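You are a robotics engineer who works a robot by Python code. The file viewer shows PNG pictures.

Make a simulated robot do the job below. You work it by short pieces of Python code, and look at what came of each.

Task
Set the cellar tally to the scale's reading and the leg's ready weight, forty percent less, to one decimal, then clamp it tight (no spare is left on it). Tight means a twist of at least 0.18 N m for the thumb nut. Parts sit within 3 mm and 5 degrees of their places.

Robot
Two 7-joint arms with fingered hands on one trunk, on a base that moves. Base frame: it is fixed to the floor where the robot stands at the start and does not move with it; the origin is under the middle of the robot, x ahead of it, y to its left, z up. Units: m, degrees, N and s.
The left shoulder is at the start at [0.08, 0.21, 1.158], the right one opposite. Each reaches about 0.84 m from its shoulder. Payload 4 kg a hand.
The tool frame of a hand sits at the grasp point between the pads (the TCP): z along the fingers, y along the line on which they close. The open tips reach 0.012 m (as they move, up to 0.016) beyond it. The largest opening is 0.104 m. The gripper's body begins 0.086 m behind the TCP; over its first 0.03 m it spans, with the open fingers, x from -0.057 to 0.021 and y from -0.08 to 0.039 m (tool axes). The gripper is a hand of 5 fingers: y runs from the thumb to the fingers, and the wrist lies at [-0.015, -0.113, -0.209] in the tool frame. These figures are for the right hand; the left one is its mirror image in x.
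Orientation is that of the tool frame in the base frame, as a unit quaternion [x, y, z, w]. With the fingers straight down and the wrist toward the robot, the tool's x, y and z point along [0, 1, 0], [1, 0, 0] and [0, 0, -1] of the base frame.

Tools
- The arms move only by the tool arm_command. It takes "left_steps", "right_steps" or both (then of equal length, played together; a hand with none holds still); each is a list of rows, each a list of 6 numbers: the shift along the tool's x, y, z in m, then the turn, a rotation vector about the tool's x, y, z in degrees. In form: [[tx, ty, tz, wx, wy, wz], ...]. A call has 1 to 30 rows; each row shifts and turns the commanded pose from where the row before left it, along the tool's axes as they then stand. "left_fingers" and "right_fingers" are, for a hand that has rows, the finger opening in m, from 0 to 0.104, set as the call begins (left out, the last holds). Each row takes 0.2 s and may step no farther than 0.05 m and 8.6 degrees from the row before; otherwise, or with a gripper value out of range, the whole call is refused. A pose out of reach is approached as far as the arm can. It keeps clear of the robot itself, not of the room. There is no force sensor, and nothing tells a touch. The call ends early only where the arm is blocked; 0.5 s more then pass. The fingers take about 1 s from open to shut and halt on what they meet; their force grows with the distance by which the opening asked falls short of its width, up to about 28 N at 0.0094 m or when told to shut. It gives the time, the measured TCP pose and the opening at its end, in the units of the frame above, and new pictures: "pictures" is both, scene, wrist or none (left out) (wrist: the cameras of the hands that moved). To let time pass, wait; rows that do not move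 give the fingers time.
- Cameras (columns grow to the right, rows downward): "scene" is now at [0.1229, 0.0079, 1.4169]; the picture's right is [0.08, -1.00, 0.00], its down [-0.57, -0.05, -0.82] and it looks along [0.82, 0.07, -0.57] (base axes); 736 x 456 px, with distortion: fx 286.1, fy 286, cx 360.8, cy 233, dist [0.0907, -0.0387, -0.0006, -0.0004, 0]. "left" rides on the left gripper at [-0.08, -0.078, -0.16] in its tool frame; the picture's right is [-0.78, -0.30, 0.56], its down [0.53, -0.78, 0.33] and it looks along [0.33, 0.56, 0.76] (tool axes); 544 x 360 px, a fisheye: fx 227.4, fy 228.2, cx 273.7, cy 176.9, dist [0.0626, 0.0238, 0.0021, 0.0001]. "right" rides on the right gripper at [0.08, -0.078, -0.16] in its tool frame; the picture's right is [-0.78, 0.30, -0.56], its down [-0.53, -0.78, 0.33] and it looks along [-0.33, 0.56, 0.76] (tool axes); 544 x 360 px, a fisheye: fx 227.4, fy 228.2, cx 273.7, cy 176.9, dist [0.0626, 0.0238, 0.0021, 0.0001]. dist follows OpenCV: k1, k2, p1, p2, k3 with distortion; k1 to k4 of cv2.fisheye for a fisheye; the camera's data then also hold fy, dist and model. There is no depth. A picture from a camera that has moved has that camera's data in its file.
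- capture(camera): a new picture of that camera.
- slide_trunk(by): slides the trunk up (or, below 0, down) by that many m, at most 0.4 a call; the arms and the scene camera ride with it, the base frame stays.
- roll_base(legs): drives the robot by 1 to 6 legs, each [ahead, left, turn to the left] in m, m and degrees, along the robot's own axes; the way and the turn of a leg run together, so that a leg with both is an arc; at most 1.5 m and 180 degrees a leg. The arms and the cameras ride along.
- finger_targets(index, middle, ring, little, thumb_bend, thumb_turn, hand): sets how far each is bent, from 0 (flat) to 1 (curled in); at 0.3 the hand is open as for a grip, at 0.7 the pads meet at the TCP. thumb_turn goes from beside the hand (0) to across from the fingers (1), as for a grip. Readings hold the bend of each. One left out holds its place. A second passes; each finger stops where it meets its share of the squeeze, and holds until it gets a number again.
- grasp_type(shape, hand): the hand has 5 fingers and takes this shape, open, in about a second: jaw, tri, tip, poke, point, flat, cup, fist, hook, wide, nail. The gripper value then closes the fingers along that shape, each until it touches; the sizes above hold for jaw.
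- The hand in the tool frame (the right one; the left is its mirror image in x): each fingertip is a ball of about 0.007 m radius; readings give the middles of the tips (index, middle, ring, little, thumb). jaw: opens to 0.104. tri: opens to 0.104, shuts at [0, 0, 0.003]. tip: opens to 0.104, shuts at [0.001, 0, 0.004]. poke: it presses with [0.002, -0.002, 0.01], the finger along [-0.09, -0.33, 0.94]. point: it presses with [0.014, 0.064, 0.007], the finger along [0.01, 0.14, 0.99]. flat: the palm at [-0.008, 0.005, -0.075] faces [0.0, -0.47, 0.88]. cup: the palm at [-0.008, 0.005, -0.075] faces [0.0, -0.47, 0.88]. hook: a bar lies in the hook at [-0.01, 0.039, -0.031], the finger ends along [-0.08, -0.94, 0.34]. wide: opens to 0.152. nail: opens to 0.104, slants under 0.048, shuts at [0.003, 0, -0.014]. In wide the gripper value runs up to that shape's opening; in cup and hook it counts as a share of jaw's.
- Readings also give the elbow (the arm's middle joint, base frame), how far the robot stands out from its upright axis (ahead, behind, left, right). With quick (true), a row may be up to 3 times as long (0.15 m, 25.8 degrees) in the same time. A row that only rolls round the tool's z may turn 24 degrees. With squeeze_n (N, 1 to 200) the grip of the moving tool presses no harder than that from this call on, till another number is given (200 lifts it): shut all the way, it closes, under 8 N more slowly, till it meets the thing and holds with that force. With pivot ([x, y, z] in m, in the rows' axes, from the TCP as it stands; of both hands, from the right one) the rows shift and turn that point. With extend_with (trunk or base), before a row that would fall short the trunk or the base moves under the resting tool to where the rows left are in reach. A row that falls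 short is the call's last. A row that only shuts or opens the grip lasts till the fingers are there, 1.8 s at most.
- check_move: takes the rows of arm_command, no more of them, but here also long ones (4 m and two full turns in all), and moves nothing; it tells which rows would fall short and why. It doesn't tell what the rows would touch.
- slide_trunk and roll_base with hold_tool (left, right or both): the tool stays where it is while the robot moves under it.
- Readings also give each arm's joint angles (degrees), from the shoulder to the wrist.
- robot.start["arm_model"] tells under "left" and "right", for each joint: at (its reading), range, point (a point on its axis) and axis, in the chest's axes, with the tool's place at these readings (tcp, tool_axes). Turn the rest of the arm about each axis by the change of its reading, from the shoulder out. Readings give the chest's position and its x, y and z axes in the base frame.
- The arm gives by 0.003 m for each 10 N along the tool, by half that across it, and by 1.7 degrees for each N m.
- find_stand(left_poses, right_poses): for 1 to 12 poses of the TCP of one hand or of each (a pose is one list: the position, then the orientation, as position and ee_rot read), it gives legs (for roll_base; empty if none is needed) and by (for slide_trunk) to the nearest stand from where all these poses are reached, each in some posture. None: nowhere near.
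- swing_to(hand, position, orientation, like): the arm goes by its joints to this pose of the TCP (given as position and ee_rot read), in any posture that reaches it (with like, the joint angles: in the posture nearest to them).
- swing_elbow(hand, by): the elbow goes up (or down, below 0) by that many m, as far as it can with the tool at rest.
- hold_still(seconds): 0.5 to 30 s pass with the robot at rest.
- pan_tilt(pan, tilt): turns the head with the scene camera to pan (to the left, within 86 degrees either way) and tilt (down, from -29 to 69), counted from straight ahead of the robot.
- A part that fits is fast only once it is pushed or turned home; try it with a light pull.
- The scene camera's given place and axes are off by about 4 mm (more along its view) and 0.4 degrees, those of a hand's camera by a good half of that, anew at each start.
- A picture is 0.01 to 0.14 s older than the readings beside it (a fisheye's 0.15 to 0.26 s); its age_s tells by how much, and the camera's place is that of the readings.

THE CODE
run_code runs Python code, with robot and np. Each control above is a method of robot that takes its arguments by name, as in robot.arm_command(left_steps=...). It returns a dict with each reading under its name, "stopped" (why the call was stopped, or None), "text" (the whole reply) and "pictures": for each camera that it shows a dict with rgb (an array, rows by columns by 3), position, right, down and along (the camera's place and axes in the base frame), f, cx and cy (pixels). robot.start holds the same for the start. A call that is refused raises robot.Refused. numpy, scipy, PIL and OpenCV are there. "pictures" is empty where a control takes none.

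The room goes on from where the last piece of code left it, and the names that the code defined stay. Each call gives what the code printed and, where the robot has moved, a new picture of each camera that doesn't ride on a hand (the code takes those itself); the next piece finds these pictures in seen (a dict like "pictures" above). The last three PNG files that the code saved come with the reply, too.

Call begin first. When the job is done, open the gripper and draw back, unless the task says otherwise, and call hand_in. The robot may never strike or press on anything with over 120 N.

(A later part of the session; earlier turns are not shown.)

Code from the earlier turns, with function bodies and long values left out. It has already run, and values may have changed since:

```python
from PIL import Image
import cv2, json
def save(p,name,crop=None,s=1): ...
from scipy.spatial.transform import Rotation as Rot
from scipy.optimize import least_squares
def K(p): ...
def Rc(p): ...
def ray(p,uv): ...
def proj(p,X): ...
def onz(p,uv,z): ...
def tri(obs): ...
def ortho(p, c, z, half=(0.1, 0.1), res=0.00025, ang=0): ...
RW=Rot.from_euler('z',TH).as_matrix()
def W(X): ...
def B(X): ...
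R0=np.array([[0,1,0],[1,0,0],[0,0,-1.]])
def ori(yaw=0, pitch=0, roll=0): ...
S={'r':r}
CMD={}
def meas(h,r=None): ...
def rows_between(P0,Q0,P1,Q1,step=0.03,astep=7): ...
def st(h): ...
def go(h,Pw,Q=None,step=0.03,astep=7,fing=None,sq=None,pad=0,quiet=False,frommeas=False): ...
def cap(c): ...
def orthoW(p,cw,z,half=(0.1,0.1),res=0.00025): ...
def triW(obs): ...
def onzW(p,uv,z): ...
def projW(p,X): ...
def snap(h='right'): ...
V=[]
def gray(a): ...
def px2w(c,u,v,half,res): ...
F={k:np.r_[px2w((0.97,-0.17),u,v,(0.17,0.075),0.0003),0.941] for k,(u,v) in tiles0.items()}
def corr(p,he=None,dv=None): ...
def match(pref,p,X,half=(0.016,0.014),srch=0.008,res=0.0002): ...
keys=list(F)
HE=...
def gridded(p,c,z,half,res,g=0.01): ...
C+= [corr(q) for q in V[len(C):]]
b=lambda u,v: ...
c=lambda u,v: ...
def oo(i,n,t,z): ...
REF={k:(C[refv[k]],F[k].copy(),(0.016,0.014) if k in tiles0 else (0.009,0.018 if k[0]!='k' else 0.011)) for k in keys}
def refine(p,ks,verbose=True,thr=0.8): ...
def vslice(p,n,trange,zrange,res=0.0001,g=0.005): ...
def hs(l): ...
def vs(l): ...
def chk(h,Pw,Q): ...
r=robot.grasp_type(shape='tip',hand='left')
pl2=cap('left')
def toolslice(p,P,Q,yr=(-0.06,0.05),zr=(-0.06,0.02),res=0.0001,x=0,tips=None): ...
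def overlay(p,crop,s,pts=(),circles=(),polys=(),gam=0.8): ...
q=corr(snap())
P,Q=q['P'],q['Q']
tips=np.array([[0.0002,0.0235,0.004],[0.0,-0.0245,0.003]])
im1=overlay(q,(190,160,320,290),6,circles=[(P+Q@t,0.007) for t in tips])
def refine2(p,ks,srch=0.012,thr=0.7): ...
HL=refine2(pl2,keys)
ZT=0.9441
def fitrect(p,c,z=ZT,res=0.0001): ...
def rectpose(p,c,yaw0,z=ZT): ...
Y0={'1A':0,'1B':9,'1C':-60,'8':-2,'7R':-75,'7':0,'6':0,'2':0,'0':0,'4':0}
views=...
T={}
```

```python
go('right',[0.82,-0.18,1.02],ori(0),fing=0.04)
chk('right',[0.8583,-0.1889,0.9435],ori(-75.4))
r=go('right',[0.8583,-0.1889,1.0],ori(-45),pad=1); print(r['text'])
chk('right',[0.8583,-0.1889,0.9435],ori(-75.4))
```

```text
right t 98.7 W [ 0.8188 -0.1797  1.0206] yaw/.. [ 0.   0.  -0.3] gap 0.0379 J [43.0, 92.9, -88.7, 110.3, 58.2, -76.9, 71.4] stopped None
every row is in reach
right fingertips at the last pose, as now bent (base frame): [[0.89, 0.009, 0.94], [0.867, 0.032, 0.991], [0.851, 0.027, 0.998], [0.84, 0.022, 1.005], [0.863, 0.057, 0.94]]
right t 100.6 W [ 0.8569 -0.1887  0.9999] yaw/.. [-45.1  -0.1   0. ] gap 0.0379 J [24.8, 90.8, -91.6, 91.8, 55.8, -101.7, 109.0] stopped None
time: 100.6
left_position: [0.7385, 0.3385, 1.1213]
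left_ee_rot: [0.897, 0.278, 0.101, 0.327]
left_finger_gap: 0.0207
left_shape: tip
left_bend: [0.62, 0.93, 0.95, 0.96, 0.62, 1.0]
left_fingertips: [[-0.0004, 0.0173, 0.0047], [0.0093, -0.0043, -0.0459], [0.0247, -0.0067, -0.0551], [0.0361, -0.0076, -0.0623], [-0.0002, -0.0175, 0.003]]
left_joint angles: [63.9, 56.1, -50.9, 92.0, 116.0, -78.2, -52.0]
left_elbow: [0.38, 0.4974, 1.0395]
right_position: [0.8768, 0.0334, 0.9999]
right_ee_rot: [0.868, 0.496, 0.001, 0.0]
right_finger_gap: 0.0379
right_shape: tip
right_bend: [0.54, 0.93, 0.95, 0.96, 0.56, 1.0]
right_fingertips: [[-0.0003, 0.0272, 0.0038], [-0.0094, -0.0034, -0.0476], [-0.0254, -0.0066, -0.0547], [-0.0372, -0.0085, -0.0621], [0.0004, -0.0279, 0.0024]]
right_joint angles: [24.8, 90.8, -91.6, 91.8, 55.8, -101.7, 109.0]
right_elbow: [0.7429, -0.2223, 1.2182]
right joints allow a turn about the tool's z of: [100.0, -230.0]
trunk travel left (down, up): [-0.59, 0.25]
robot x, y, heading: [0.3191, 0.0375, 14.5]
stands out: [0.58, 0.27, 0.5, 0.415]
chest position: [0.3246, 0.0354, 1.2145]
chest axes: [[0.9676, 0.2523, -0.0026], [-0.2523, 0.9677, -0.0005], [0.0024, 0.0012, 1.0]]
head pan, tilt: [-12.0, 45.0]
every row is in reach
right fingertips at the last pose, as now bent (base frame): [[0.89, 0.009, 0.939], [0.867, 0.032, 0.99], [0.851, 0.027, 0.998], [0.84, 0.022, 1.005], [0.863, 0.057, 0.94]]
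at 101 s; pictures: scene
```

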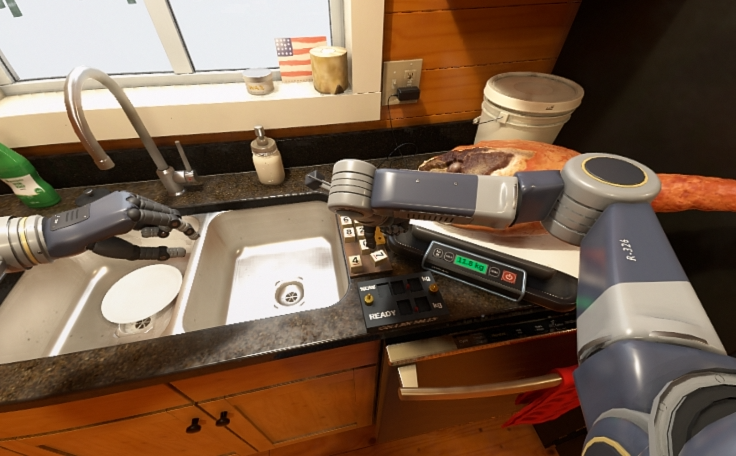

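```python
a=lambda u,v:(C[10],(40+(u+.5)/4.5-.5,120+(v+.5)/4.5-.5))
b=lambda u,v:(C[11],(20+(u+.5)/4.5-.5,120+(v+.5)/4.5-.5))
print('paper corner',triW([a(940,288),b(862,215),(C[3],(188,94))]))
print('display corner',triW([a(997,760),b(868,668)]))
save(hs([gridded(C[3],(0.92,-0.26),0.935,(0.15,0.1),0.0003,0.02)]),'b.png')
go('right',[0.8583,-0.1889,0.975],ori(-75.4),pad=1)
def tippos(p):
    P=p['P']+(p['dv'][:3] if 'dv' in p else 0); Q=p['Q'] if 'dv' not in p else Rot.from_rotvec(p['dv'][3:]).as_matrix()@p['Q']
    return P,Q
def rect(c,yaw,z,L=0.032,Wd=0.026):
    a=np.radians(yaw);e1=np.array([np.cos(a),np.sin(a),0]);e2=np.array([-np.sin(a),np.cos(a),0]);c=np.array([c[0],c[1],z])
    return B([c+s1*L/2*e1+s2*Wd/2*e2 for s1,s2 in((1,1),(1,-1),(-1,-1),(-1,1))])
ONB=list(keys)
def look(name='a.png',polys=(),crop=(170,140,340,310),s=6,ks=None):
    q=refine(snap(),ks or ONB); P,Q=tippos(q)
    e=Rot.from_matrix(RW.T@Q@R0.T).as_euler('zyx',degrees=True)
    print('vis TCP',W(P),np.round(e,2),'cmd',W(CMD['right'][0]),'gap',S['r']['right_finger_gap'],'tips',q['tips'][0],q['tips'][4])
    if name: save(overlay(q,crop,s,circles=[(P+Q@q['tips'][0],0.0073),(P+Q@q['tips'][4],0.0085)],polys=polys),name)
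    return q
q=look(polys=[rect(T['7R'],T['7R'][2],ZT)])
```

```text
paper corner (array([ 0.9526, -0.2343,  0.969 ]), [[0.1, 0.4], [0.3, -0.2], [-0.5, -0.1]])
display corner (array([ 0.812 , -0.281 ,  0.9325]), [[0.9, -2.3], [-1.1, 2.4]])
right t 102.1 W [ 0.8573 -0.1883  0.9758] yaw/.. [-75.5   0.1  -0.1] gap 0.0379 J [13.6, 96.0, -103.8, 75.9, 73.6, -105.2, 135.4] stopped None
refine ['1A', '1B', '1C', '6', '7', '8', '2', '0', '4', '7R', 'NOW', 'READY'] dv [-1.25 -0.46  1.32] [ 0.02 -0.01  0.08] rms 0.13
vis TCP [ 0.8561 -0.1887  0.9771] [-75.33   0.1    0.01] cmd [ 0.8583 -0.1889  0.975 ] gap 0.0379 tips [-0.0003  0.0272  0.0038] [ 0.0004 -0.0279  0.0024]
at 103 s; pictures: scene, b.png, a.png
```

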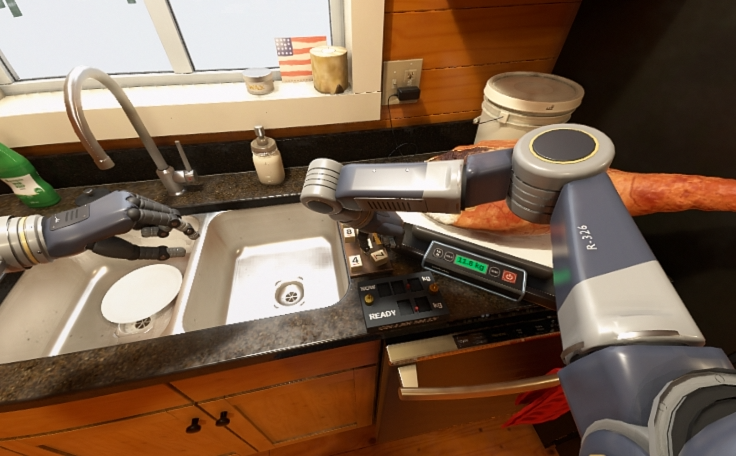

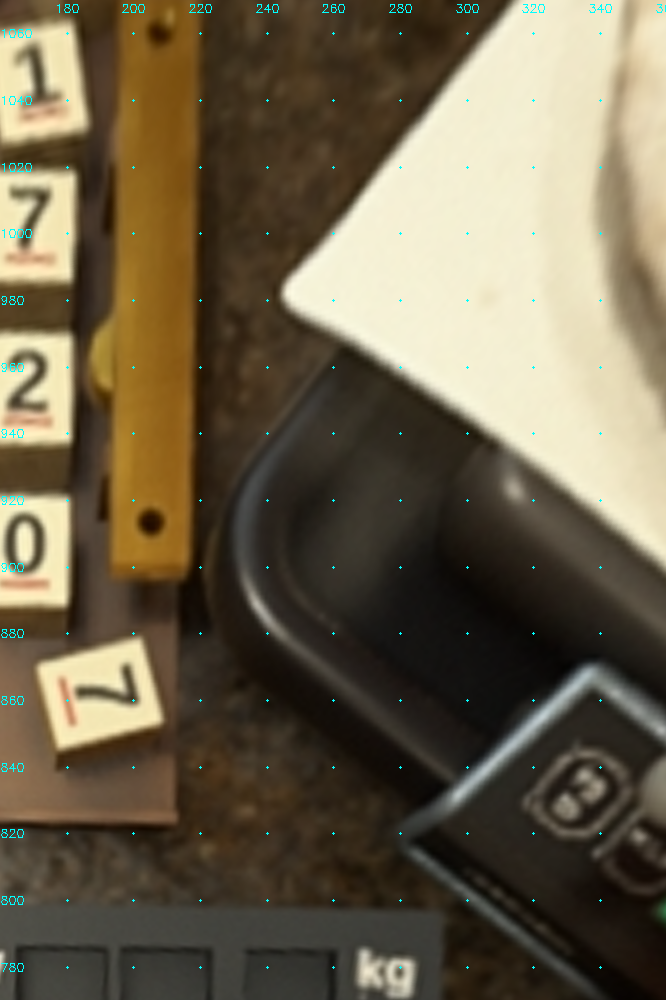

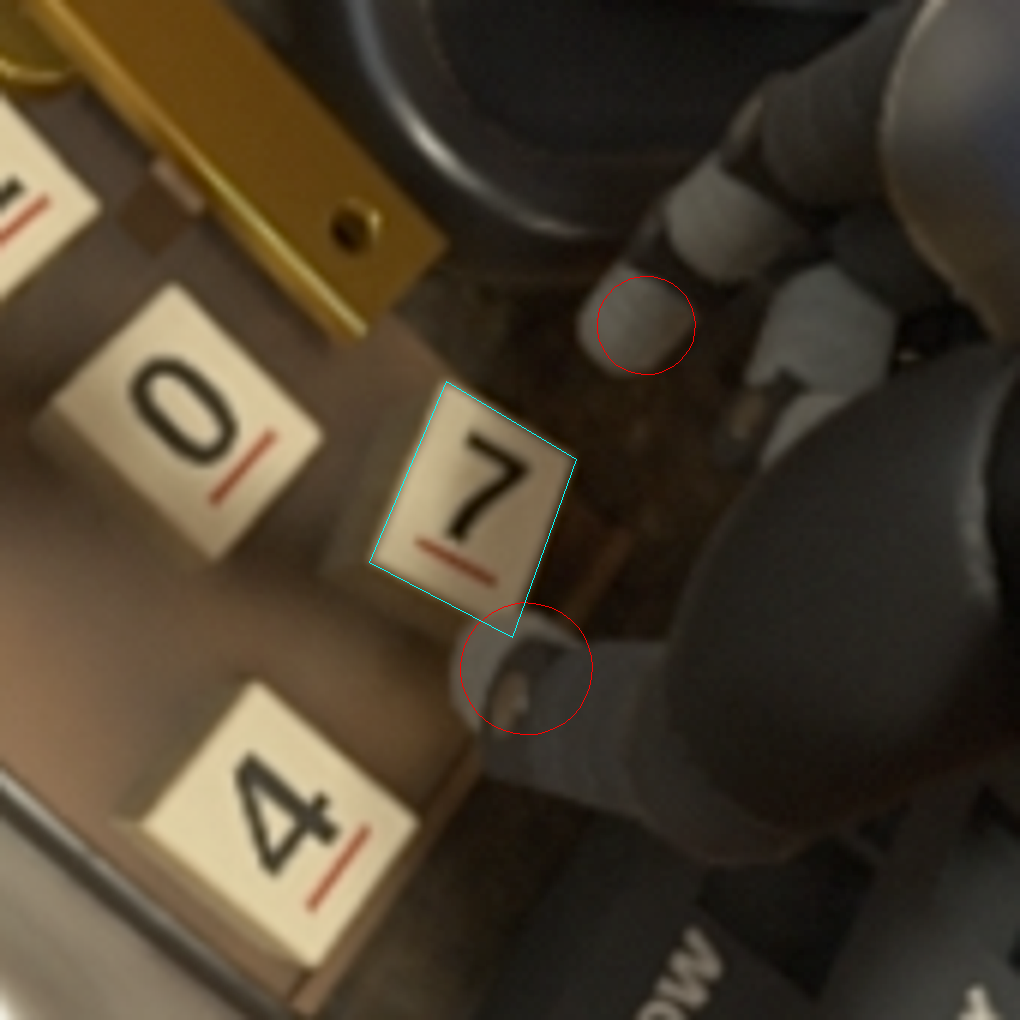

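```python
def servo(q,target,step=0.01,**kw):
    P,Q=tippos(q); c=W(CMD['right'][0])+np.array(target)-W(P)
    return go('right',c,step=step,pad=1,quiet=True,**kw)
servo(q,[0.8583,-0.1889,0.958]); q=look(None)
servo(q,[0.8583,-0.1889,0.943],step=0.005); q=look(polys=[rect(T['7R'],T['7R'][2],ZT)])
```

```text
refine ['1A', '1B', '1C', '6', '7', '8', '2', '0', '4', '7R', 'NOW', 'READY'] dv [-1.42 -0.78  0.76] [ 0.01 -0.01  0.01] rms 0.13
vis TCP [ 0.8574 -0.1908  0.9561] [-75.29   0.1    0.01] cmd [ 0.8605 -0.1891  0.9559] gap 0.0379 tips [-0.0003  0.0272  0.0038] [ 0.0004 -0.0279  0.0024]
refine ['1A', '1B', '1C', '6', '7', '8', '2', '0', '4', '7R', 'NOW'] dv [-1.84  1.03 -0.08] [ 0.01 -0.04  0.02] rms 0.12
vis TCP [ 0.8575 -0.1864  0.9436] [-75.29   0.07   0.  ] cmd [ 0.8614 -0.1871  0.9428] gap 0.0379 tips [-0.0003  0.0272  0.0038] [ 0.0004 -0.0279  0.0024]
at 106 s; pictures: scene, a.png
```

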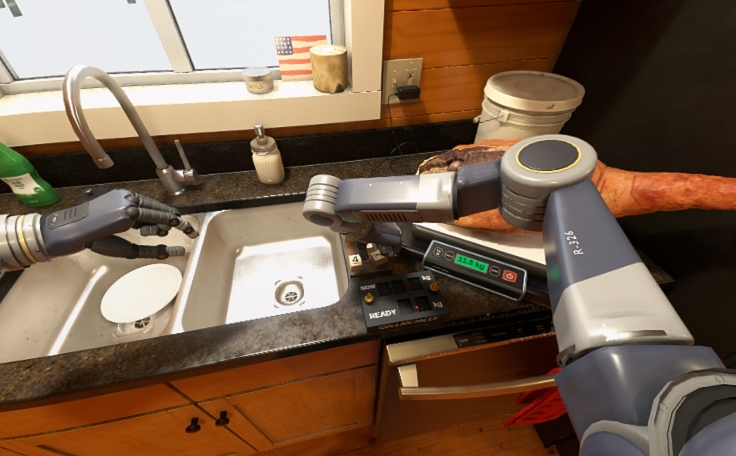

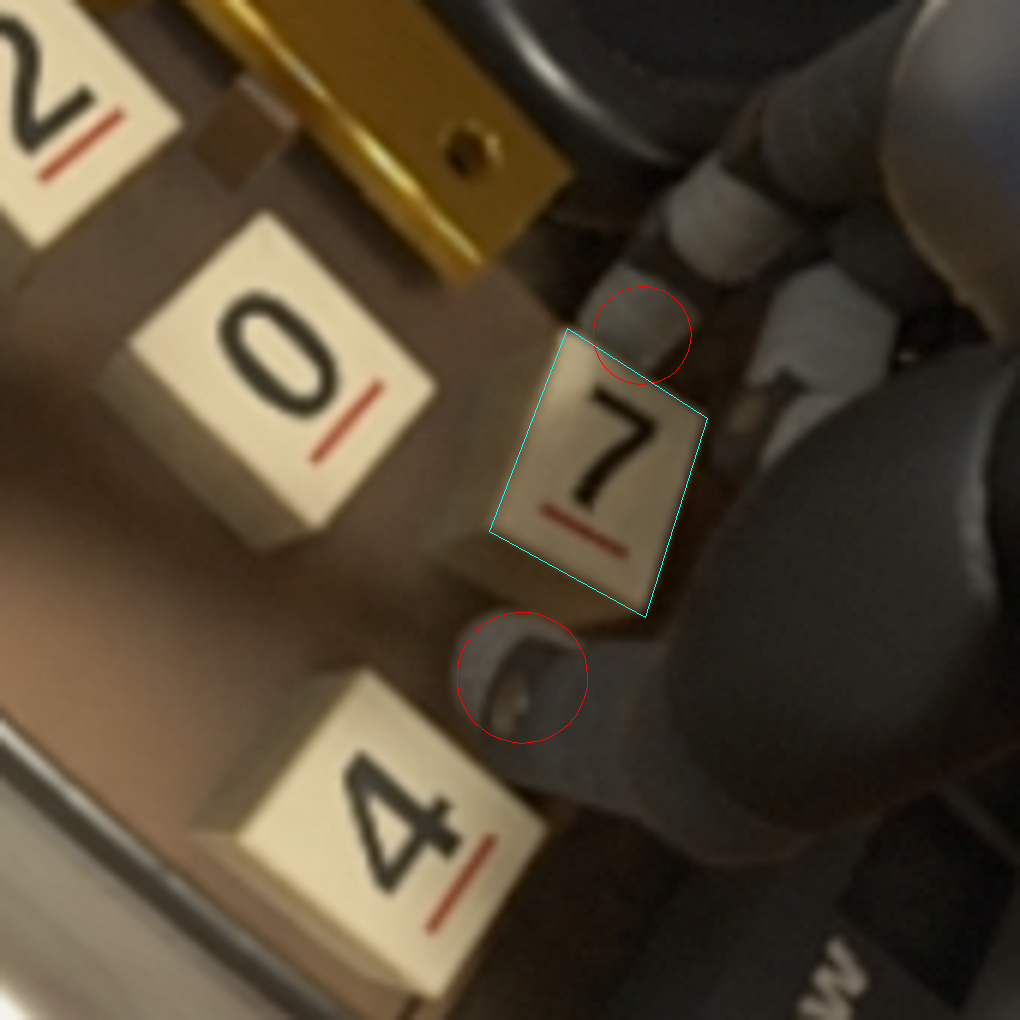

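```python
A=np.array([v['Q'].T@(v['position']-v['P']) for v in V]); print(A.mean(0),A.std(0)); print(A)
RR=Rot.from_matrix([v['Q'].T@Rc(v) for v in V]); Rm=RR.mean(); print(np.degrees((Rm.inv()*RR).as_rotvec()).std(0), Rm.as_matrix().T)
```

```text
[ 0.0807 -0.0778 -0.1597] [0.0007 0.0007 0.0009]
[[ 0.0811 -0.0782 -0.1597]
 [ 0.0807 -0.0787 -0.1595]
 [ 0.0809 -0.0769 -0.1599]
 [ 0.0815 -0.0781 -0.1608]
 [ 0.0797 -0.0766 -0.1607]
 [ 0.0792 -0.0769 -0.1608]
 [ 0.0804 -0.0771 -0.1604]
 [ 0.0806 -0.0769 -0.1579]
 [ 0.0796 -0.0785 -0.1592]
 [ 0.0804 -0.0783 -0.1586]
 [ 0.0811 -0.0783 -0.1605]
 [ 0.0809 -0.0782 -0.1603]
 [ 0.0807 -0.0777 -0.1604]
 [ 0.0809 -0.0779 -0.1595]
 [ 0.081  -0.0782 -0.1579]
 [ 0.0818 -0.0792 -0.1599]
 [ 0.0819 -0.0772 -0.1594]]
[0.0512 0.1041 0.0857] [[-0.7763  0.2953 -0.5569]
 [-0.5345 -0.7767  0.3332]
 [-0.3342  0.5563  0.7608]]
at 106 s; pictures: none, as the robot has not moved
```

```python
RN=Rm.as_matrix(); CT=np.array([0.0805,-0.0779,-0.1598])+RN@HE[:3]; RT=RN@Rot.from_rotvec(HE[3:]).as_matrix()
def tippos(p):
    Q=Rc(p)@RT.T; return p['position']-Q@CT,Q
q=look(None)
servo(q,[0.8583,-0.1889,0.943],step=0.005); q=look('a.png',polys=[rect(T['7R'],T['7R'][2],ZT)])
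r=go('right',None,fing=0.0,sq=6,pad=2)
ONB.remove('7R')
qg=look('b.png',polys=[rect(T['7R'],T['7R'][2],ZT)])
```

```text
refine ['1A', '1B', '1C', '6', '7', '8', '2', '0', '4', '7R', 'NOW'] dv [-1.88  0.96  0.01] [ 0.01 -0.04  0.02] rms 0.12
vis TCP [ 0.8587 -0.187   0.9435] [-75.27   0.15  -0.07] cmd [ 0.8614 -0.1871  0.9428] gap 0.0379 tips [-0.0003  0.0272  0.0038] [ 0.0004 -0.0279  0.0024]
refine ['1A', '1B', '1C', '6', '7', '8', '2', '0', '4', '7R', 'NOW'] dv [-0.96 -1.    1.19] [ 0.01 -0.    0.06] rms 0.12
vis TCP [ 0.8592 -0.1891  0.9429] [-75.26   0.13  -0.04] cmd [ 0.861  -0.1891  0.9423] gap 0.0379 tips [-0.0003  0.0272  0.0038] [ 0.0004 -0.0279  0.0024]
right t 108.5 W [ 0.8593 -0.1886  0.9426] yaw/.. [-75.3   0.1  -0. ] gap 0.0274 J [12.8, 93.1, -106.6, 74.5, 72.1, -102.0, 136.3] stopped None
refine ['1A', '1B', '1C', '6', '7', '8', '2', '0', '4', 'NOW'] dv [-0.91 -1.05  1.22] [ 0.02 -0.    0.06] rms 0.07
vis TCP [ 0.8592 -0.1892  0.9428] [-75.26   0.12  -0.03] cmd [ 0.861  -0.1891  0.9423] gap 0.0272 tips [0.0002 0.0188 0.0038] [ 0.0001 -0.0224  0.0023]
at 109 s; pictures: scene, a.png, b.png
```

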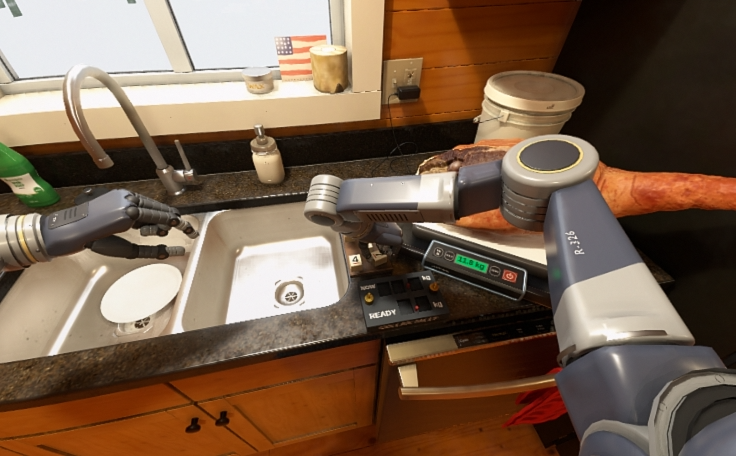

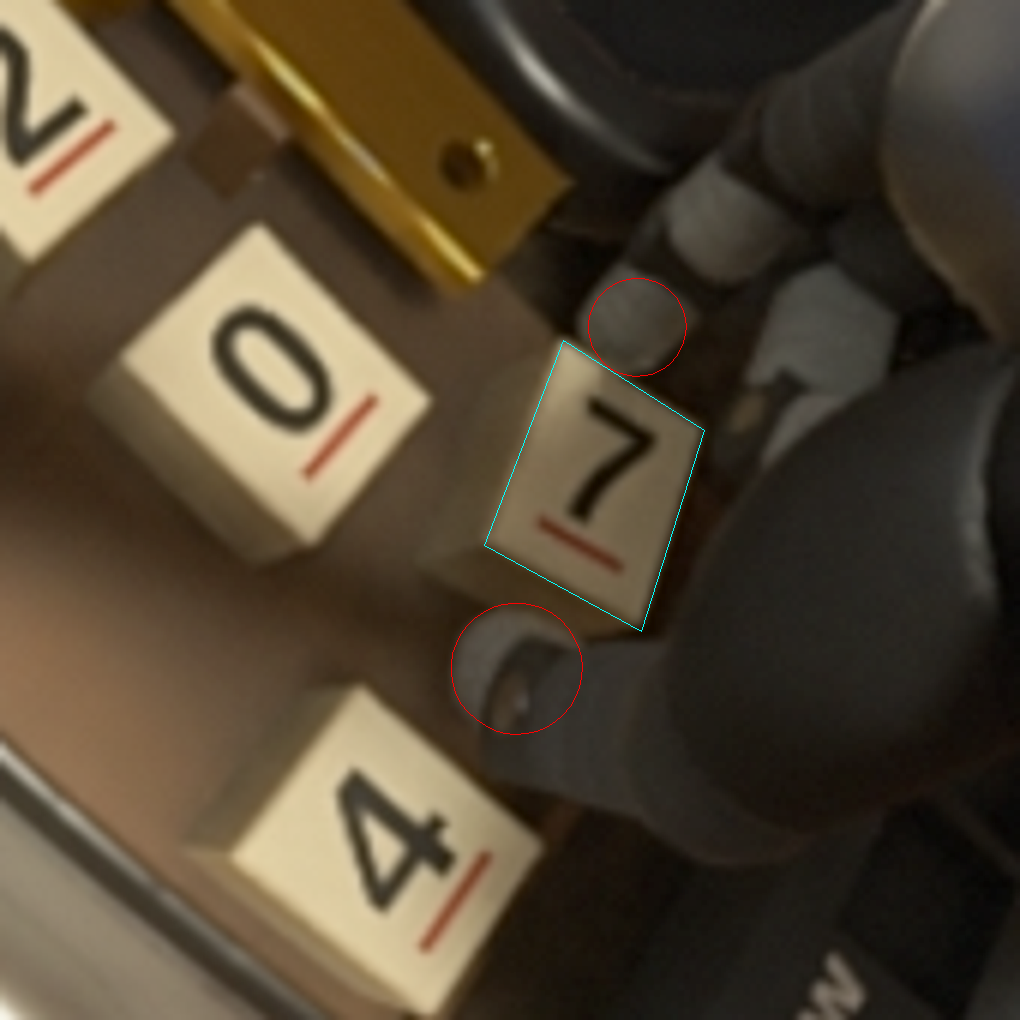

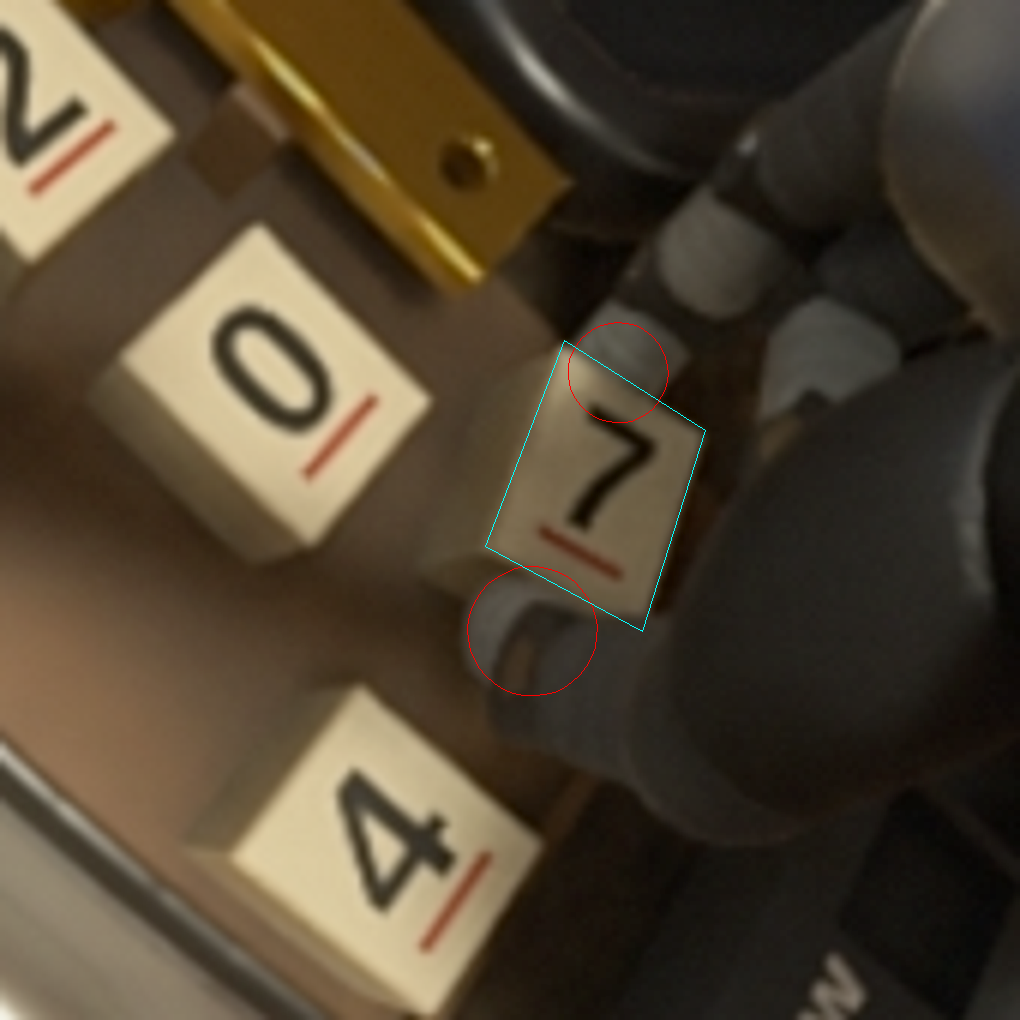

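```python
from scipy.ndimage import map_coordinates, gaussian_filter
def tileframe(k):
    a=np.radians(T[k][2]); R=RW@Rot.from_euler('z',a).as_matrix(); return B([T[k][0],T[k][1],ZT]),R
def samp(p,X,g=None):
    m=proj(p,X); g=gray(p['rgb']) if g is None else g
    return map_coordinates(g,[m[:,1],m[:,0]],order=3,mode='nearest',prefilter=True)
gu,gv=np.mgrid[-0.0145:0.01451:0.0005,-0.0115:0.01151:0.0005]
GP=np.c_[gu.ravel(),gv.ravel(),np.zeros(gu.size)]
TM={}
for k in ['1A','1B','1C','8','7R','7']:
    c,R=tileframe(k); vs_=[]
    for i in views[k][:2]:
        v=samp(C[i],c+GP@R.T); vs_.append(v/np.percentile(v,80))
    TM[k]=np.mean(vs_,0)
from scipy.ndimage import spline_filter
def fittile(ps,k,c0,R0_,sig=(0.003,0.003,0.0005,0.03,0.03,0.1)):
    if isinstance(ps,dict): ps=[ps]
    gs=[spline_filter(gray(p['rgb']).astype(float),3) for p in ps]; t=TM[k]
    x_,y_=GP[:,0]/0.015,GP[:,1]/0.012
    Bs=np.c_[np.ones_like(x_),x_,y_,x_*x_,y_*y_,x_*y_]
    A_=np.c_[Bs*t[:,None],np.ones_like(x_)]
    def pose(x): return c0+B(x[:3]),R0_@Rot.from_rotvec(x[3:]).as_matrix()
    def f(x):
        c,R=pose(x); out=[]
        for p,g in zip(ps,gs):
            m=proj(p,c+GP@R.T); v=map_coordinates(g,[m[:,1],m[:,0]],order=3,prefilter=False,mode='nearest')
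            co=np.linalg.lstsq(A_,v,rcond=None)[0]; out.append((v-A_@co)/v.mean()/0.08)
        return np.r_[np.concatenate(out),x/np.array(sig)]
    best=None
    for d in [(0,0),(0.0015,0),(-0.0015,0),(0,0.0015),(0,-0.0015)]:
        s=least_squares(f,np.r_[d,0,0,0,0],loss='soft_l1',x_scale=[.001]*3+[.03]*3,diff_step=None,max_nfev=25)
        if best is None or s.cost<best.cost: best=s
        if np.sqrt(np.mean(best.fun**2))<0.45: break
    c,R=pose(best.x); e=Rot.from_matrix(RW.T@R).as_euler('ZYX',degrees=True)
    print(k,'top',W(c),'bottom',W(c-0.02*R[:,2]),'yaw,pitch,roll',e.round(1),'rms',np.sqrt(np.mean(best.fun**2)).round(2))
    return c,R
def box(c,R,L=0.032,Wd=0.026,Hh=0.02):
    t=np.array([[s1*L/2,s2*Wd/2,0] for s1,s2 in((1,1),(1,-1),(-1,-1),(-1,1))])
    return [c+t@R.T,c+(t-[0,0,Hh])@R.T]
c_,R_=fittile(qg,'7R',*tileframe('7R'))
P,Q=tippos(qg); INH=(Q.T@(c_-P),Q.T@R_); print(INH)
def inhand(q,k,ps=None,upd=True,**kw):
    global INH
    P,Q=tippos(q); c_,R_=fittile(ps or q,k,P+Q@INH[0],Q@INH[1],**kw)
    new=(Q.T@(c_-P),Q.T@R_); print('  in hand',new[0],'turn',np.degrees(Rot.from_matrix(INH[1].T@new[1]).as_rotvec()).round(1))
    if upd: INH=new
    return c_,R_
go('right',W(CMD['right'][0])+[0,0,0.03],step=0.008,pad=1)
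q=look(None); c_,R_=inhand(q,'7R')
save(overlay(q,(170,140,340,310),6,polys=box(c_,R_)),'a.png')
```

```text
7R top [ 0.8544 -0.1936  0.9348] bottom [ 0.857  -0.1963  0.9152] yaw,pitch,roll [-74.1  -9.5   4.9] rms 1.28
(array([-0.0058,  0.0031,  0.008 ]), array([[ 0.0193,  0.9956, -0.0916],
       [ 0.986 , -0.0341, -0.1635],
       [-0.1659, -0.0871, -0.9823]]))
right t 110.2 W [ 0.8578 -0.1892  0.9727] yaw/.. [-75.3   0.1  -0. ] gap 0.0272 J [13.5, 95.9, -103.8, 75.5, 73.5, -105.0, 134.9] stopped None
refine ['1A', '1B', '1C', '6', '7', '8', '2', '0', '4', 'NOW', 'READY'] dv [-1.36 -0.01 -0.01] [ 0.02 -0.    0.04] rms 0.08
vis TCP [ 0.8587 -0.1889  0.9722] [-75.27   0.12  -0.12] cmd [ 0.861  -0.1891  0.9723] gap 0.0272 tips [0.0002 0.0188 0.0038] [ 0.0001 -0.0224  0.0023]
7R top [ 0.8534 -0.194   0.963 ] bottom [ 0.8565 -0.1971  0.9435] yaw,pitch,roll [-74.1 -11.1   6.1] rms 1.28
  in hand [-0.0064  0.0036  0.0092] turn [ 1.2 -1.5  0.2]
at 111 s; pictures: scene, a.png
```

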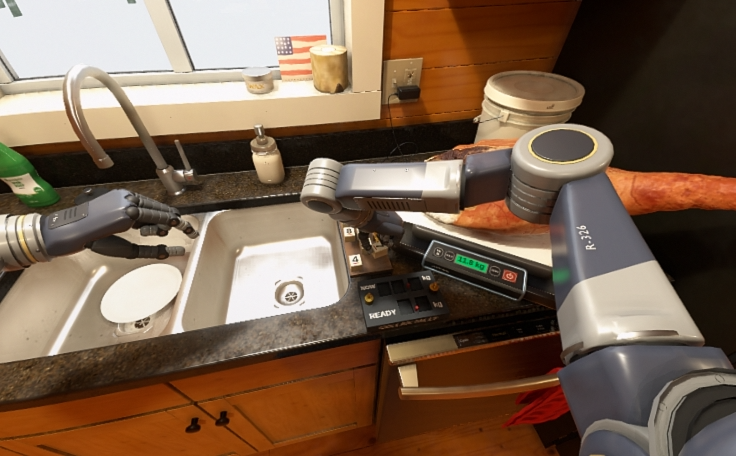

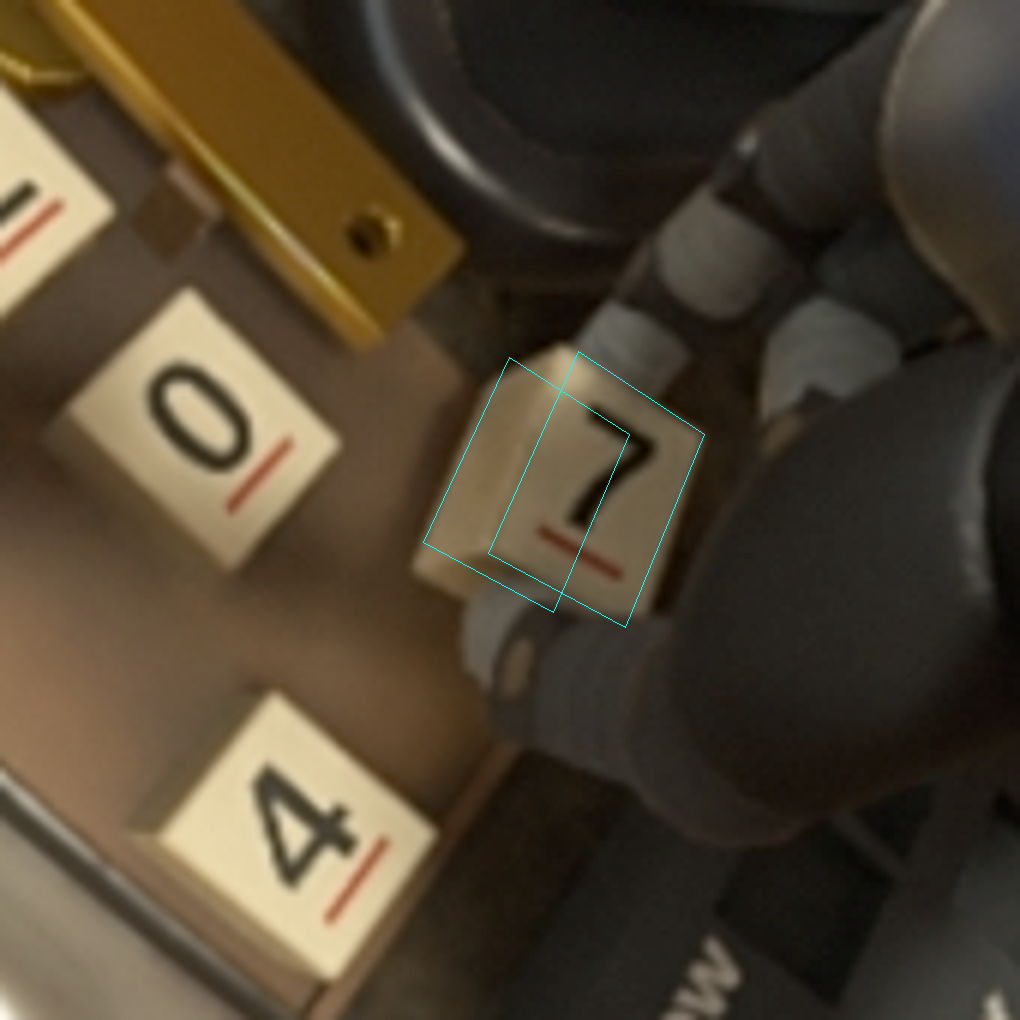

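```python
gu,gv=np.mgrid[-0.0135:0.01351:0.0005,-0.0095:0.00951:0.0005]
GP=np.c_[gu.ravel(),gv.ravel(),np.zeros(gu.size)]
TM={}
for k in ['1A','1B','1C','8','7R','7']:
    c,R=tileframe(k); vs_=[]
    for i in views[k][:1]:
        v=samp(C[i],c+GP@R.T); vs_.append(v/np.percentile(v,80))
    TM[k]=np.mean(vs_,0)
def fittile(ps,k,c0,R0_,free=(0,1,5),sig=(0.003,0.003,0.001,0.05,0.05,0.1)):
    if isinstance(ps,dict): ps=[ps]
    gs=[spline_filter(gray(p['rgb']).astype(float),3) for p in ps]; t=TM[k]; free=list(free)
    tb=gaussian_filter(t.reshape(gu.shape),1.5,mode='nearest').ravel()
    x_,y_=GP[:,0]/0.015,GP[:,1]/0.012
    Bs=np.c_[np.ones_like(x_),x_,y_,x_*x_,y_*y_,x_*y_]
    A_=np.c_[Bs*t[:,None],np.ones_like(x_),tb-t]; Pi=np.linalg.pinv(A_)
    def full(z): x=np.zeros(6); x[free]=z; return x
    def pose(x): return c0+B(x[:3]),R0_@Rot.from_rotvec(x[3:]).as_matrix()
    def f(z):
        x=full(z); c,R=pose(x); out=[]
        for p,g in zip(ps,gs):
            m=proj(p,c+GP@R.T); v=map_coordinates(g,[m[:,1],m[:,0]],order=3,prefilter=False,mode='nearest')
            out.append((v-A_@(Pi@v))/v.std()/0.5)
        return np.r_[np.concatenate(out),x/np.array(sig)]
    best=None
    for d in [(0,0),(0.0015,0),(-0.0015,0),(0,0.0015),(0,-0.0015),(0.003,0),(-0.003,0),(0,0.003),(0,-0.003)]:
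        s=least_squares(f,np.r_[d,0,0,0,0][free],loss='soft_l1',x_scale=np.array([.001]*3+[.03]*3)[free],max_nfev=25)
        if best is None or s.cost<best.cost: best=s
        if np.sqrt(np.mean(best.fun**2))<0.5: break
    c,R=pose(full(best.x)); e=Rot.from_matrix(RW.T@R).as_euler('ZYX',degrees=True)
    print(k,'top',W(c),'bottom',W(c-0.02*R[:,2]),'yaw,pitch,roll',e.round(1),'rms',np.sqrt(np.mean(best.fun**2)).round(2))
    return c,R
fittile(qg,'7R',*tileframe('7R'),free=range(6))
c_,R_=fittile(qg,'7R',*tileframe('7R'))
P,Q=tippos(qg); INH=(Q.T@(c_-P),Q.T@R_); print(INH)
inhand(q,'7R',upd=False,free=range(6))
c_,R_=inhand(q,'7R')
save(overlay(q,(170,140,340,310),6,polys=box(c_,R_)),'a.png')
```

```text
7R top [ 0.8572 -0.1892  0.9422] bottom [ 0.8578 -0.1899  0.9222] yaw,pitch,roll [-74.9  -2.3   1.3] rms 0.42
7R top [ 0.8579 -0.1881  0.9441] bottom [ 0.8579 -0.1881  0.9241] yaw,pitch,roll [-75.5   0.    0. ] rms 0.43
(array([-0.001 , -0.0014, -0.0013]), array([[-0.0049,  1.    , -0.0022],
       [ 1.    ,  0.0049,  0.    ],
       [ 0.    , -0.0022, -1.    ]]))
7R top [ 0.8565 -0.189   0.9714] bottom [ 0.8571 -0.1898  0.9514] yaw,pitch,roll [-74.9  -2.7   1.1] rms 0.42
  in hand [-0.0021 -0.0004  0.0009] turn [ 1.2 -2.6  0.7]
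7R top [ 0.8573 -0.1878  0.9735] bottom [ 0.8573 -0.1878  0.9535] yaw,pitch,roll [-75.6  -0.1  -0. ] rms 0.44
  in hand [-0.001  -0.0014 -0.0013] turn [-0.  0. -0.]
at 111 s; pictures: a.png
```

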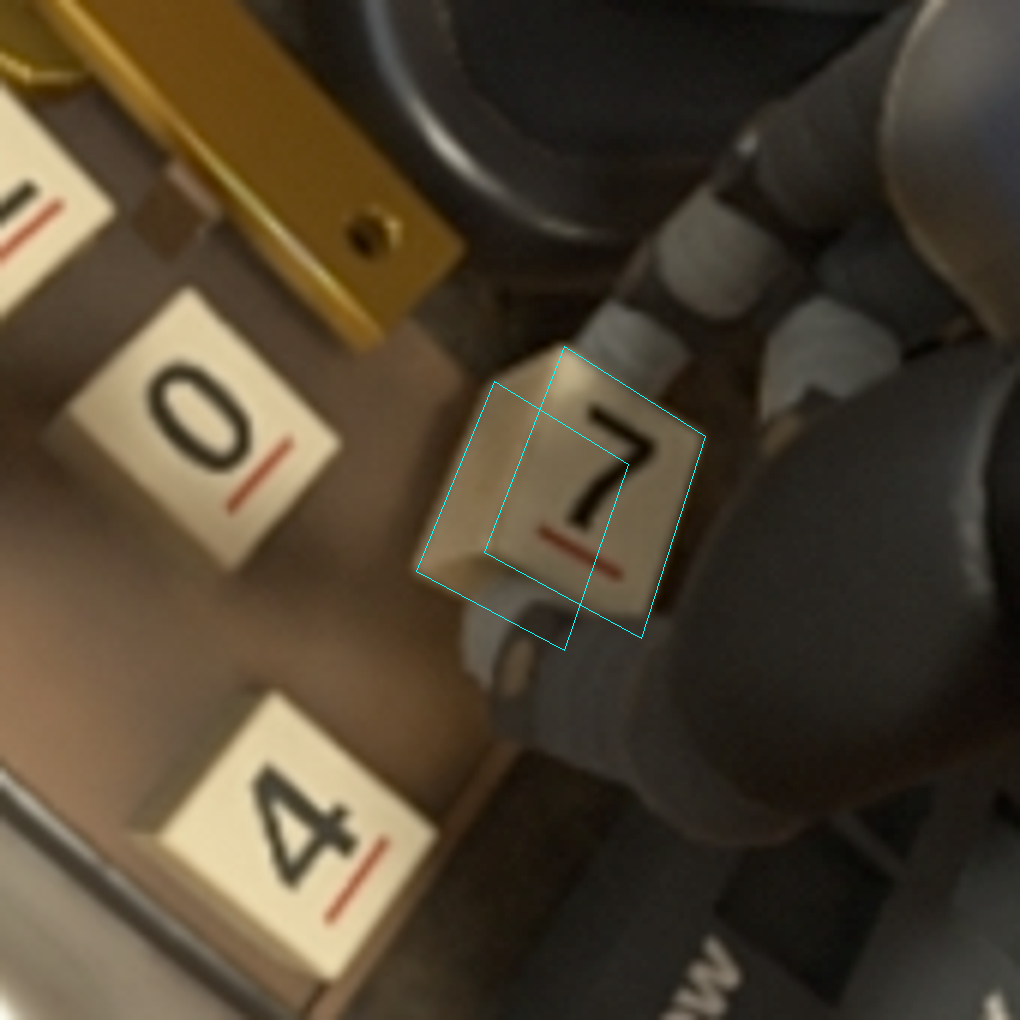

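```python
ZP=0.9378; YP=-0.85
PK={1:(0.7692,-0.1784),2:(0.7687,-0.2091),3:(0.7681,-0.2461),4:(0.7209,-0.2085),5:(0.7203,-0.2454)}
def pockets(): return [rect(PK[i],YP,ZP,0.0338,0.0276) for i in PK]
def tiletarget(pk,zb):
    return B([PK[pk][0],PK[pk][1],zb+0.02]),RW@Rot.from_euler('z',YP,degrees=True).as_matrix()
def tcp_for(c,R):
    Q=R@INH[1].T; return c-Q@INH[0],Q
def servo6(q,Pt,Qt,step=0.005,gain=1,**kw):
    P,Q=tippos(q); h=q['h']; Pc,Qc=CMD[h]
    return go(h,W(Pc+gain*(Pt-P)),Qt@Q.T@Qc,step=step,pad=1,quiet=True,**kw)
go('right',[0.858,-0.189,1.0],step=0.015,quiet=True)
Pt,Qt=tcp_for(*tiletarget(4,ZP+0.04))
go('right',W(Pt)+[0,0,0.003],Qt,step=0.02,astep=6,pad=1)
Pt,Qt=tcp_for(*tiletarget(4,ZP+0.012))
go('right',W(Pt),Qt,step=0.01,pad=1)
q=look(None); c_,R_=inhand(q,'7R')
save(overlay(q,(170,140,340,310),6,polys=box(c_,R_)+pockets(),gam=0.6),'a.png')
```

```text
right t 114.7 W [ 0.7204 -0.2079  0.9993] yaw/.. [-0.5  0.  -0.3] gap 0.0272 J [55.0, 99.3, -95.0, 131.9, 55.9, -74.3, 85.3] stopped None
right t 115.9 W [ 0.719  -0.2076  0.9685] yaw/.. [-0.6  0.1 -0.2] gap 0.0272 J [53.7, 95.0, -102.7, 131.3, 47.1, -72.8, 88.4] stopped None
refine ['1A', '1B', '1C', '6', '7', '8', '2', '0', '4', 'NOW', 'READY'] dv [-0.76 -0.24 -0.11] [ 0.   -0.02 -0.  ] rms 0.05
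vis TCP [ 0.7207 -0.2082  0.9694] [-0.59  0.02 -0.23] cmd [ 0.7223 -0.2075  0.9685] gap 0.0272 tips [0.0002 0.0188 0.0038] [ 0.0001 -0.0224  0.0023]
7R top [ 0.7194 -0.2093  0.9706] bottom [ 0.7194 -0.2094  0.9506] yaw,pitch,roll [-0.2  0.  -0.1] rms 0.41
  in hand [-0.0012 -0.0013 -0.0013] turn [0.  0.  0.7]
at 116 s; pictures: scene, a.png
```

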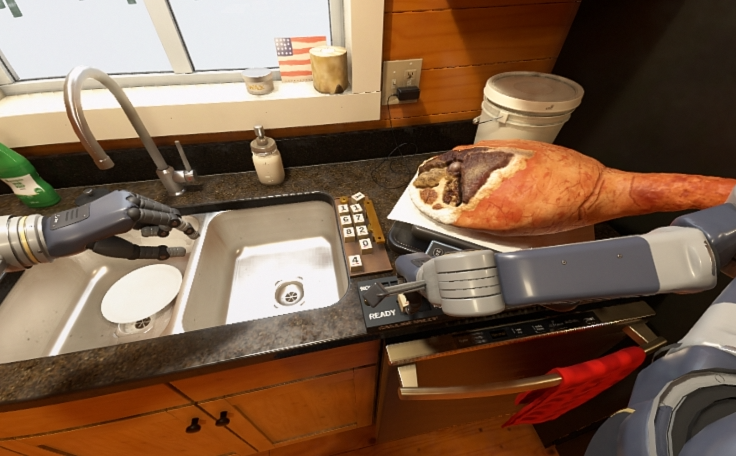

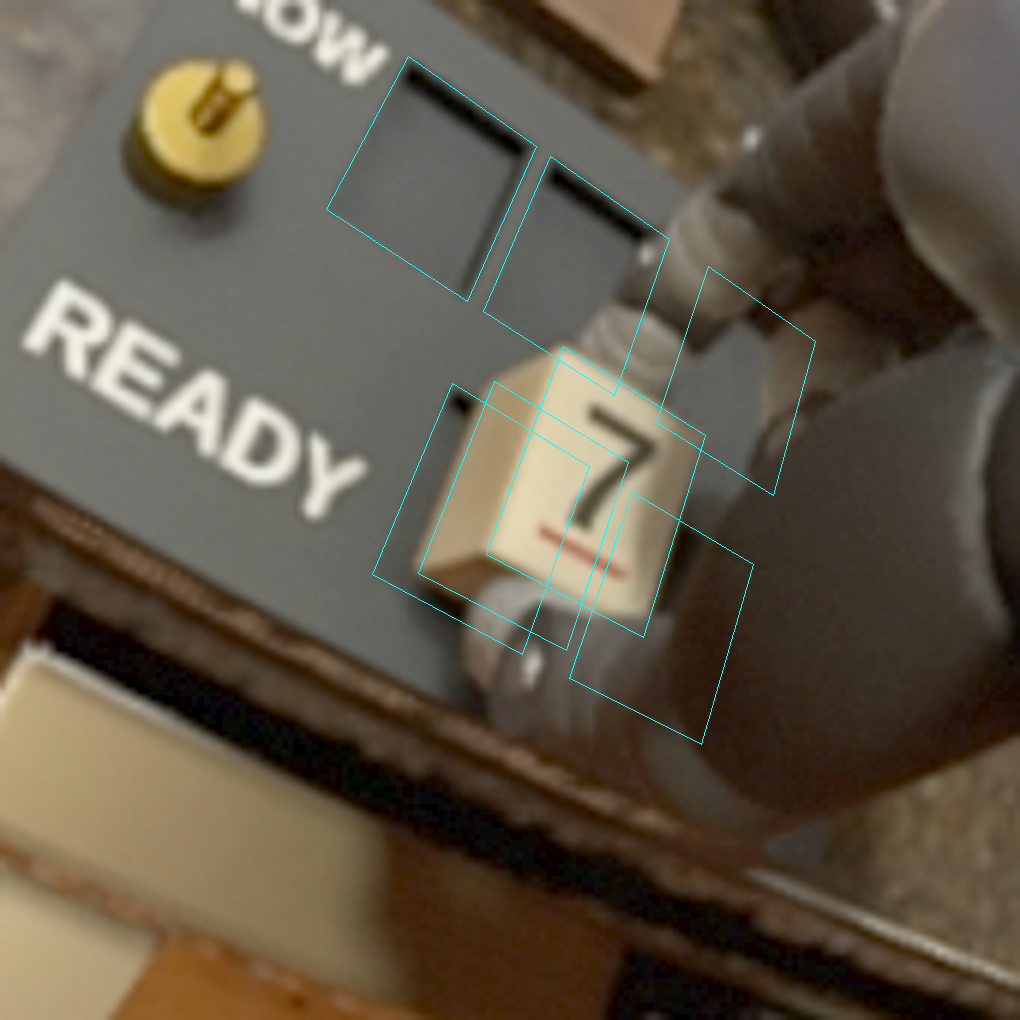

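```python
INH=(np.array([-0.001,-0.0014,-0.0013]),INH[1]@Rot.from_euler('z',-0.4,degrees=True).as_matrix())
def align(k,pk,zb,n=4,tol=0.0003):
    global q
    for i in range(n):
        Pt,Qt=tcp_for(*tiletarget(pk,zb)); P,Q=tippos(q); e=W(Pt-P)
        print('err mm',(e*1000).round(2),np.degrees(Rot.from_matrix(Qt@Q.T).as_rotvec()).round(2))
        if np.abs(e[:2]).max()<tol and abs(e[2])<0.0007: break
        servo6(q,Pt,Qt,step=0.004); q=look(None)
    c_,R_=inhand(q,k,upd=False)
    save(overlay(q,(190,150,320,280),7,polys=box(c_,R_)[1:]+pockets(),gam=0.6),'a.png')
align('7R',4,ZP+0.0025)
```

```text
err mm [  1.56   0.66 -10.35] [ 0.1   0.01 -0.21]
refine ['1A', '1B', '1C', '6', '7', '8', '2', '0', '4', 'NOW', 'READY'] dv [-0.91 -0.95 -0.58] [-0.01 -0.   -0.02] rms 0.04
vis TCP [ 0.7221 -0.2075  0.9584] [-0.57  0.02 -0.2 ] cmd [ 0.7238 -0.2068  0.9582] gap 0.0272 tips [0.0002 0.0188 0.0038] [ 0.0001 -0.0224  0.0023]
err mm [ 0.17 -0.02  0.64] [ 0.08 -0.   -0.22]
7R top [ 0.7208 -0.2087  0.9597] bottom [ 0.7208 -0.2087  0.9397] yaw,pitch,roll [-0.3  0.  -0.1] rms 0.41
  in hand [-0.0012 -0.0013 -0.0013] turn [0.  0.  0.4]
at 118 s; pictures: scene, a.png
```

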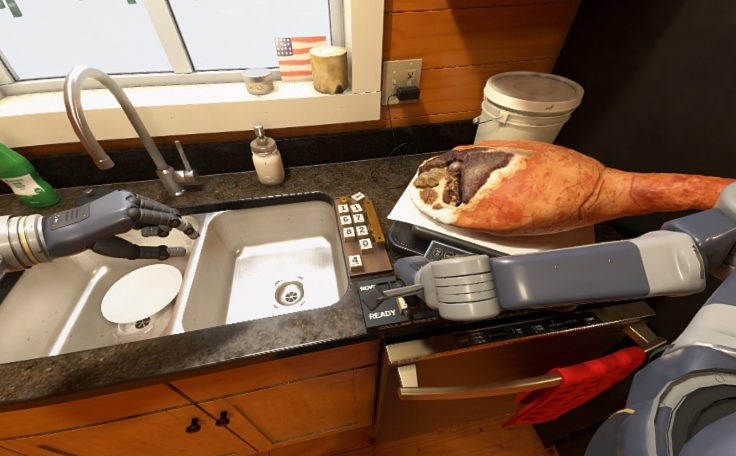

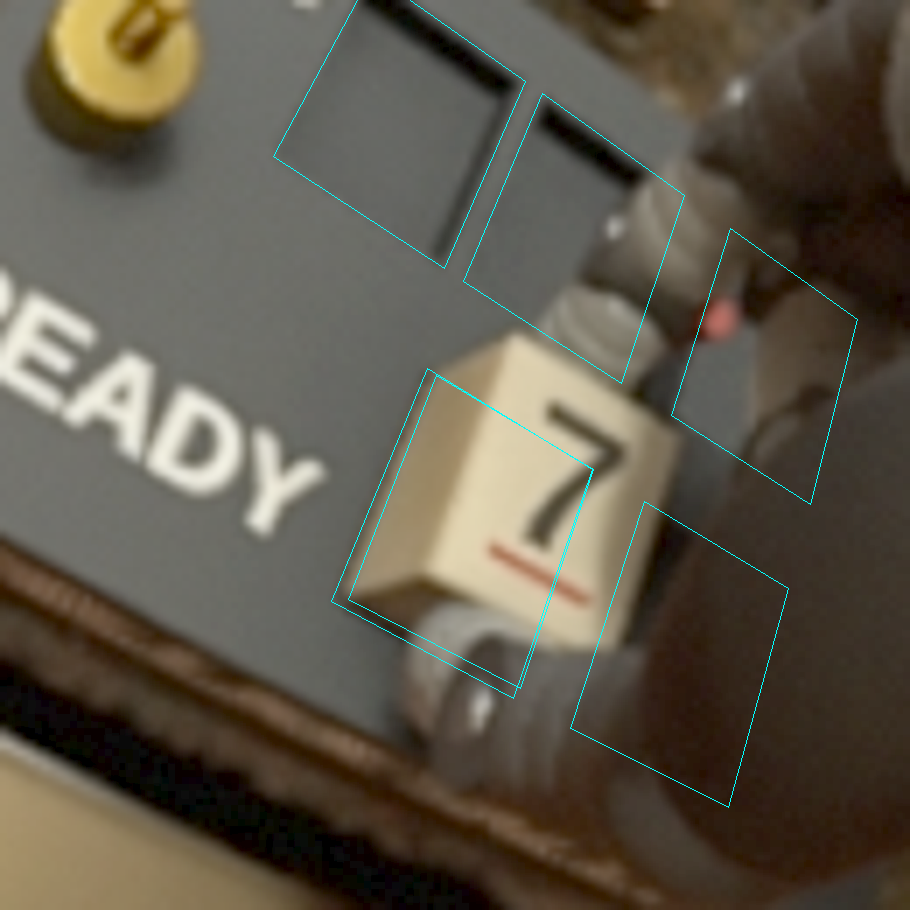

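```python
def dz(d,step=0.002,h='right',**kw): return go(h,W(CMD[h][0])+[0,0,d],step=step,pad=1,quiet=True,**kw)
dz(-0.0035); q=look(None); c_,R_=inhand(q,'7R',upd=False)
dz(-0.003); q=look(None); c_,R_=inhand(q,'7R',upd=False)
save(overlay(q,(190,150,320,280),7,polys=box(c_,R_)[:1]+pockets(),gam=0.6),'a.png')
```

```text
refine ['1A', '1B', '1C', '6', '7', '8', '2', '0', '4', 'NOW', 'READY'] dv [-0.07 -0.25  0.29] [ 0.01 -0.03 -0.06] rms 0.05
vis TCP [ 0.7219 -0.2076  0.9548] [-0.57  0.03 -0.27] cmd [ 0.7238 -0.2068  0.9547] gap 0.0272 tips [0.0002 0.0188 0.0038] [ 0.0001 -0.0224  0.0023]
7R top [ 0.7206 -0.2088  0.9561] bottom [ 0.7206 -0.2088  0.9361] yaw,pitch,roll [-0.2  0.  -0.1] rms 0.39
  in hand [-0.0012 -0.0013 -0.0013] turn [-0.   0.   0.4]
refine ['1A', '1B', '1C', '6', '7', '8', '2', '0', '4', 'NOW', 'READY'] dv [-0.02 -0.02  0.29] [ 0.01 -0.04 -0.01] rms 0.06
vis TCP [ 0.7226 -0.2079  0.9523] [-0.59  0.05 -0.23] cmd [ 0.7238 -0.2068  0.9517] gap 0.0272 tips [0.0002 0.0188 0.0038] [ 0.0001 -0.0224  0.0023]
7R top [ 0.7213 -0.209   0.9536] bottom [ 0.7212 -0.2091  0.9336] yaw,pitch,roll [-0.4  0.  -0.1] rms 0.4
  in hand [-0.0011 -0.0014 -0.0013] turn [0.  0.  0.2]
at 120 s; pictures: scene, a.png
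```

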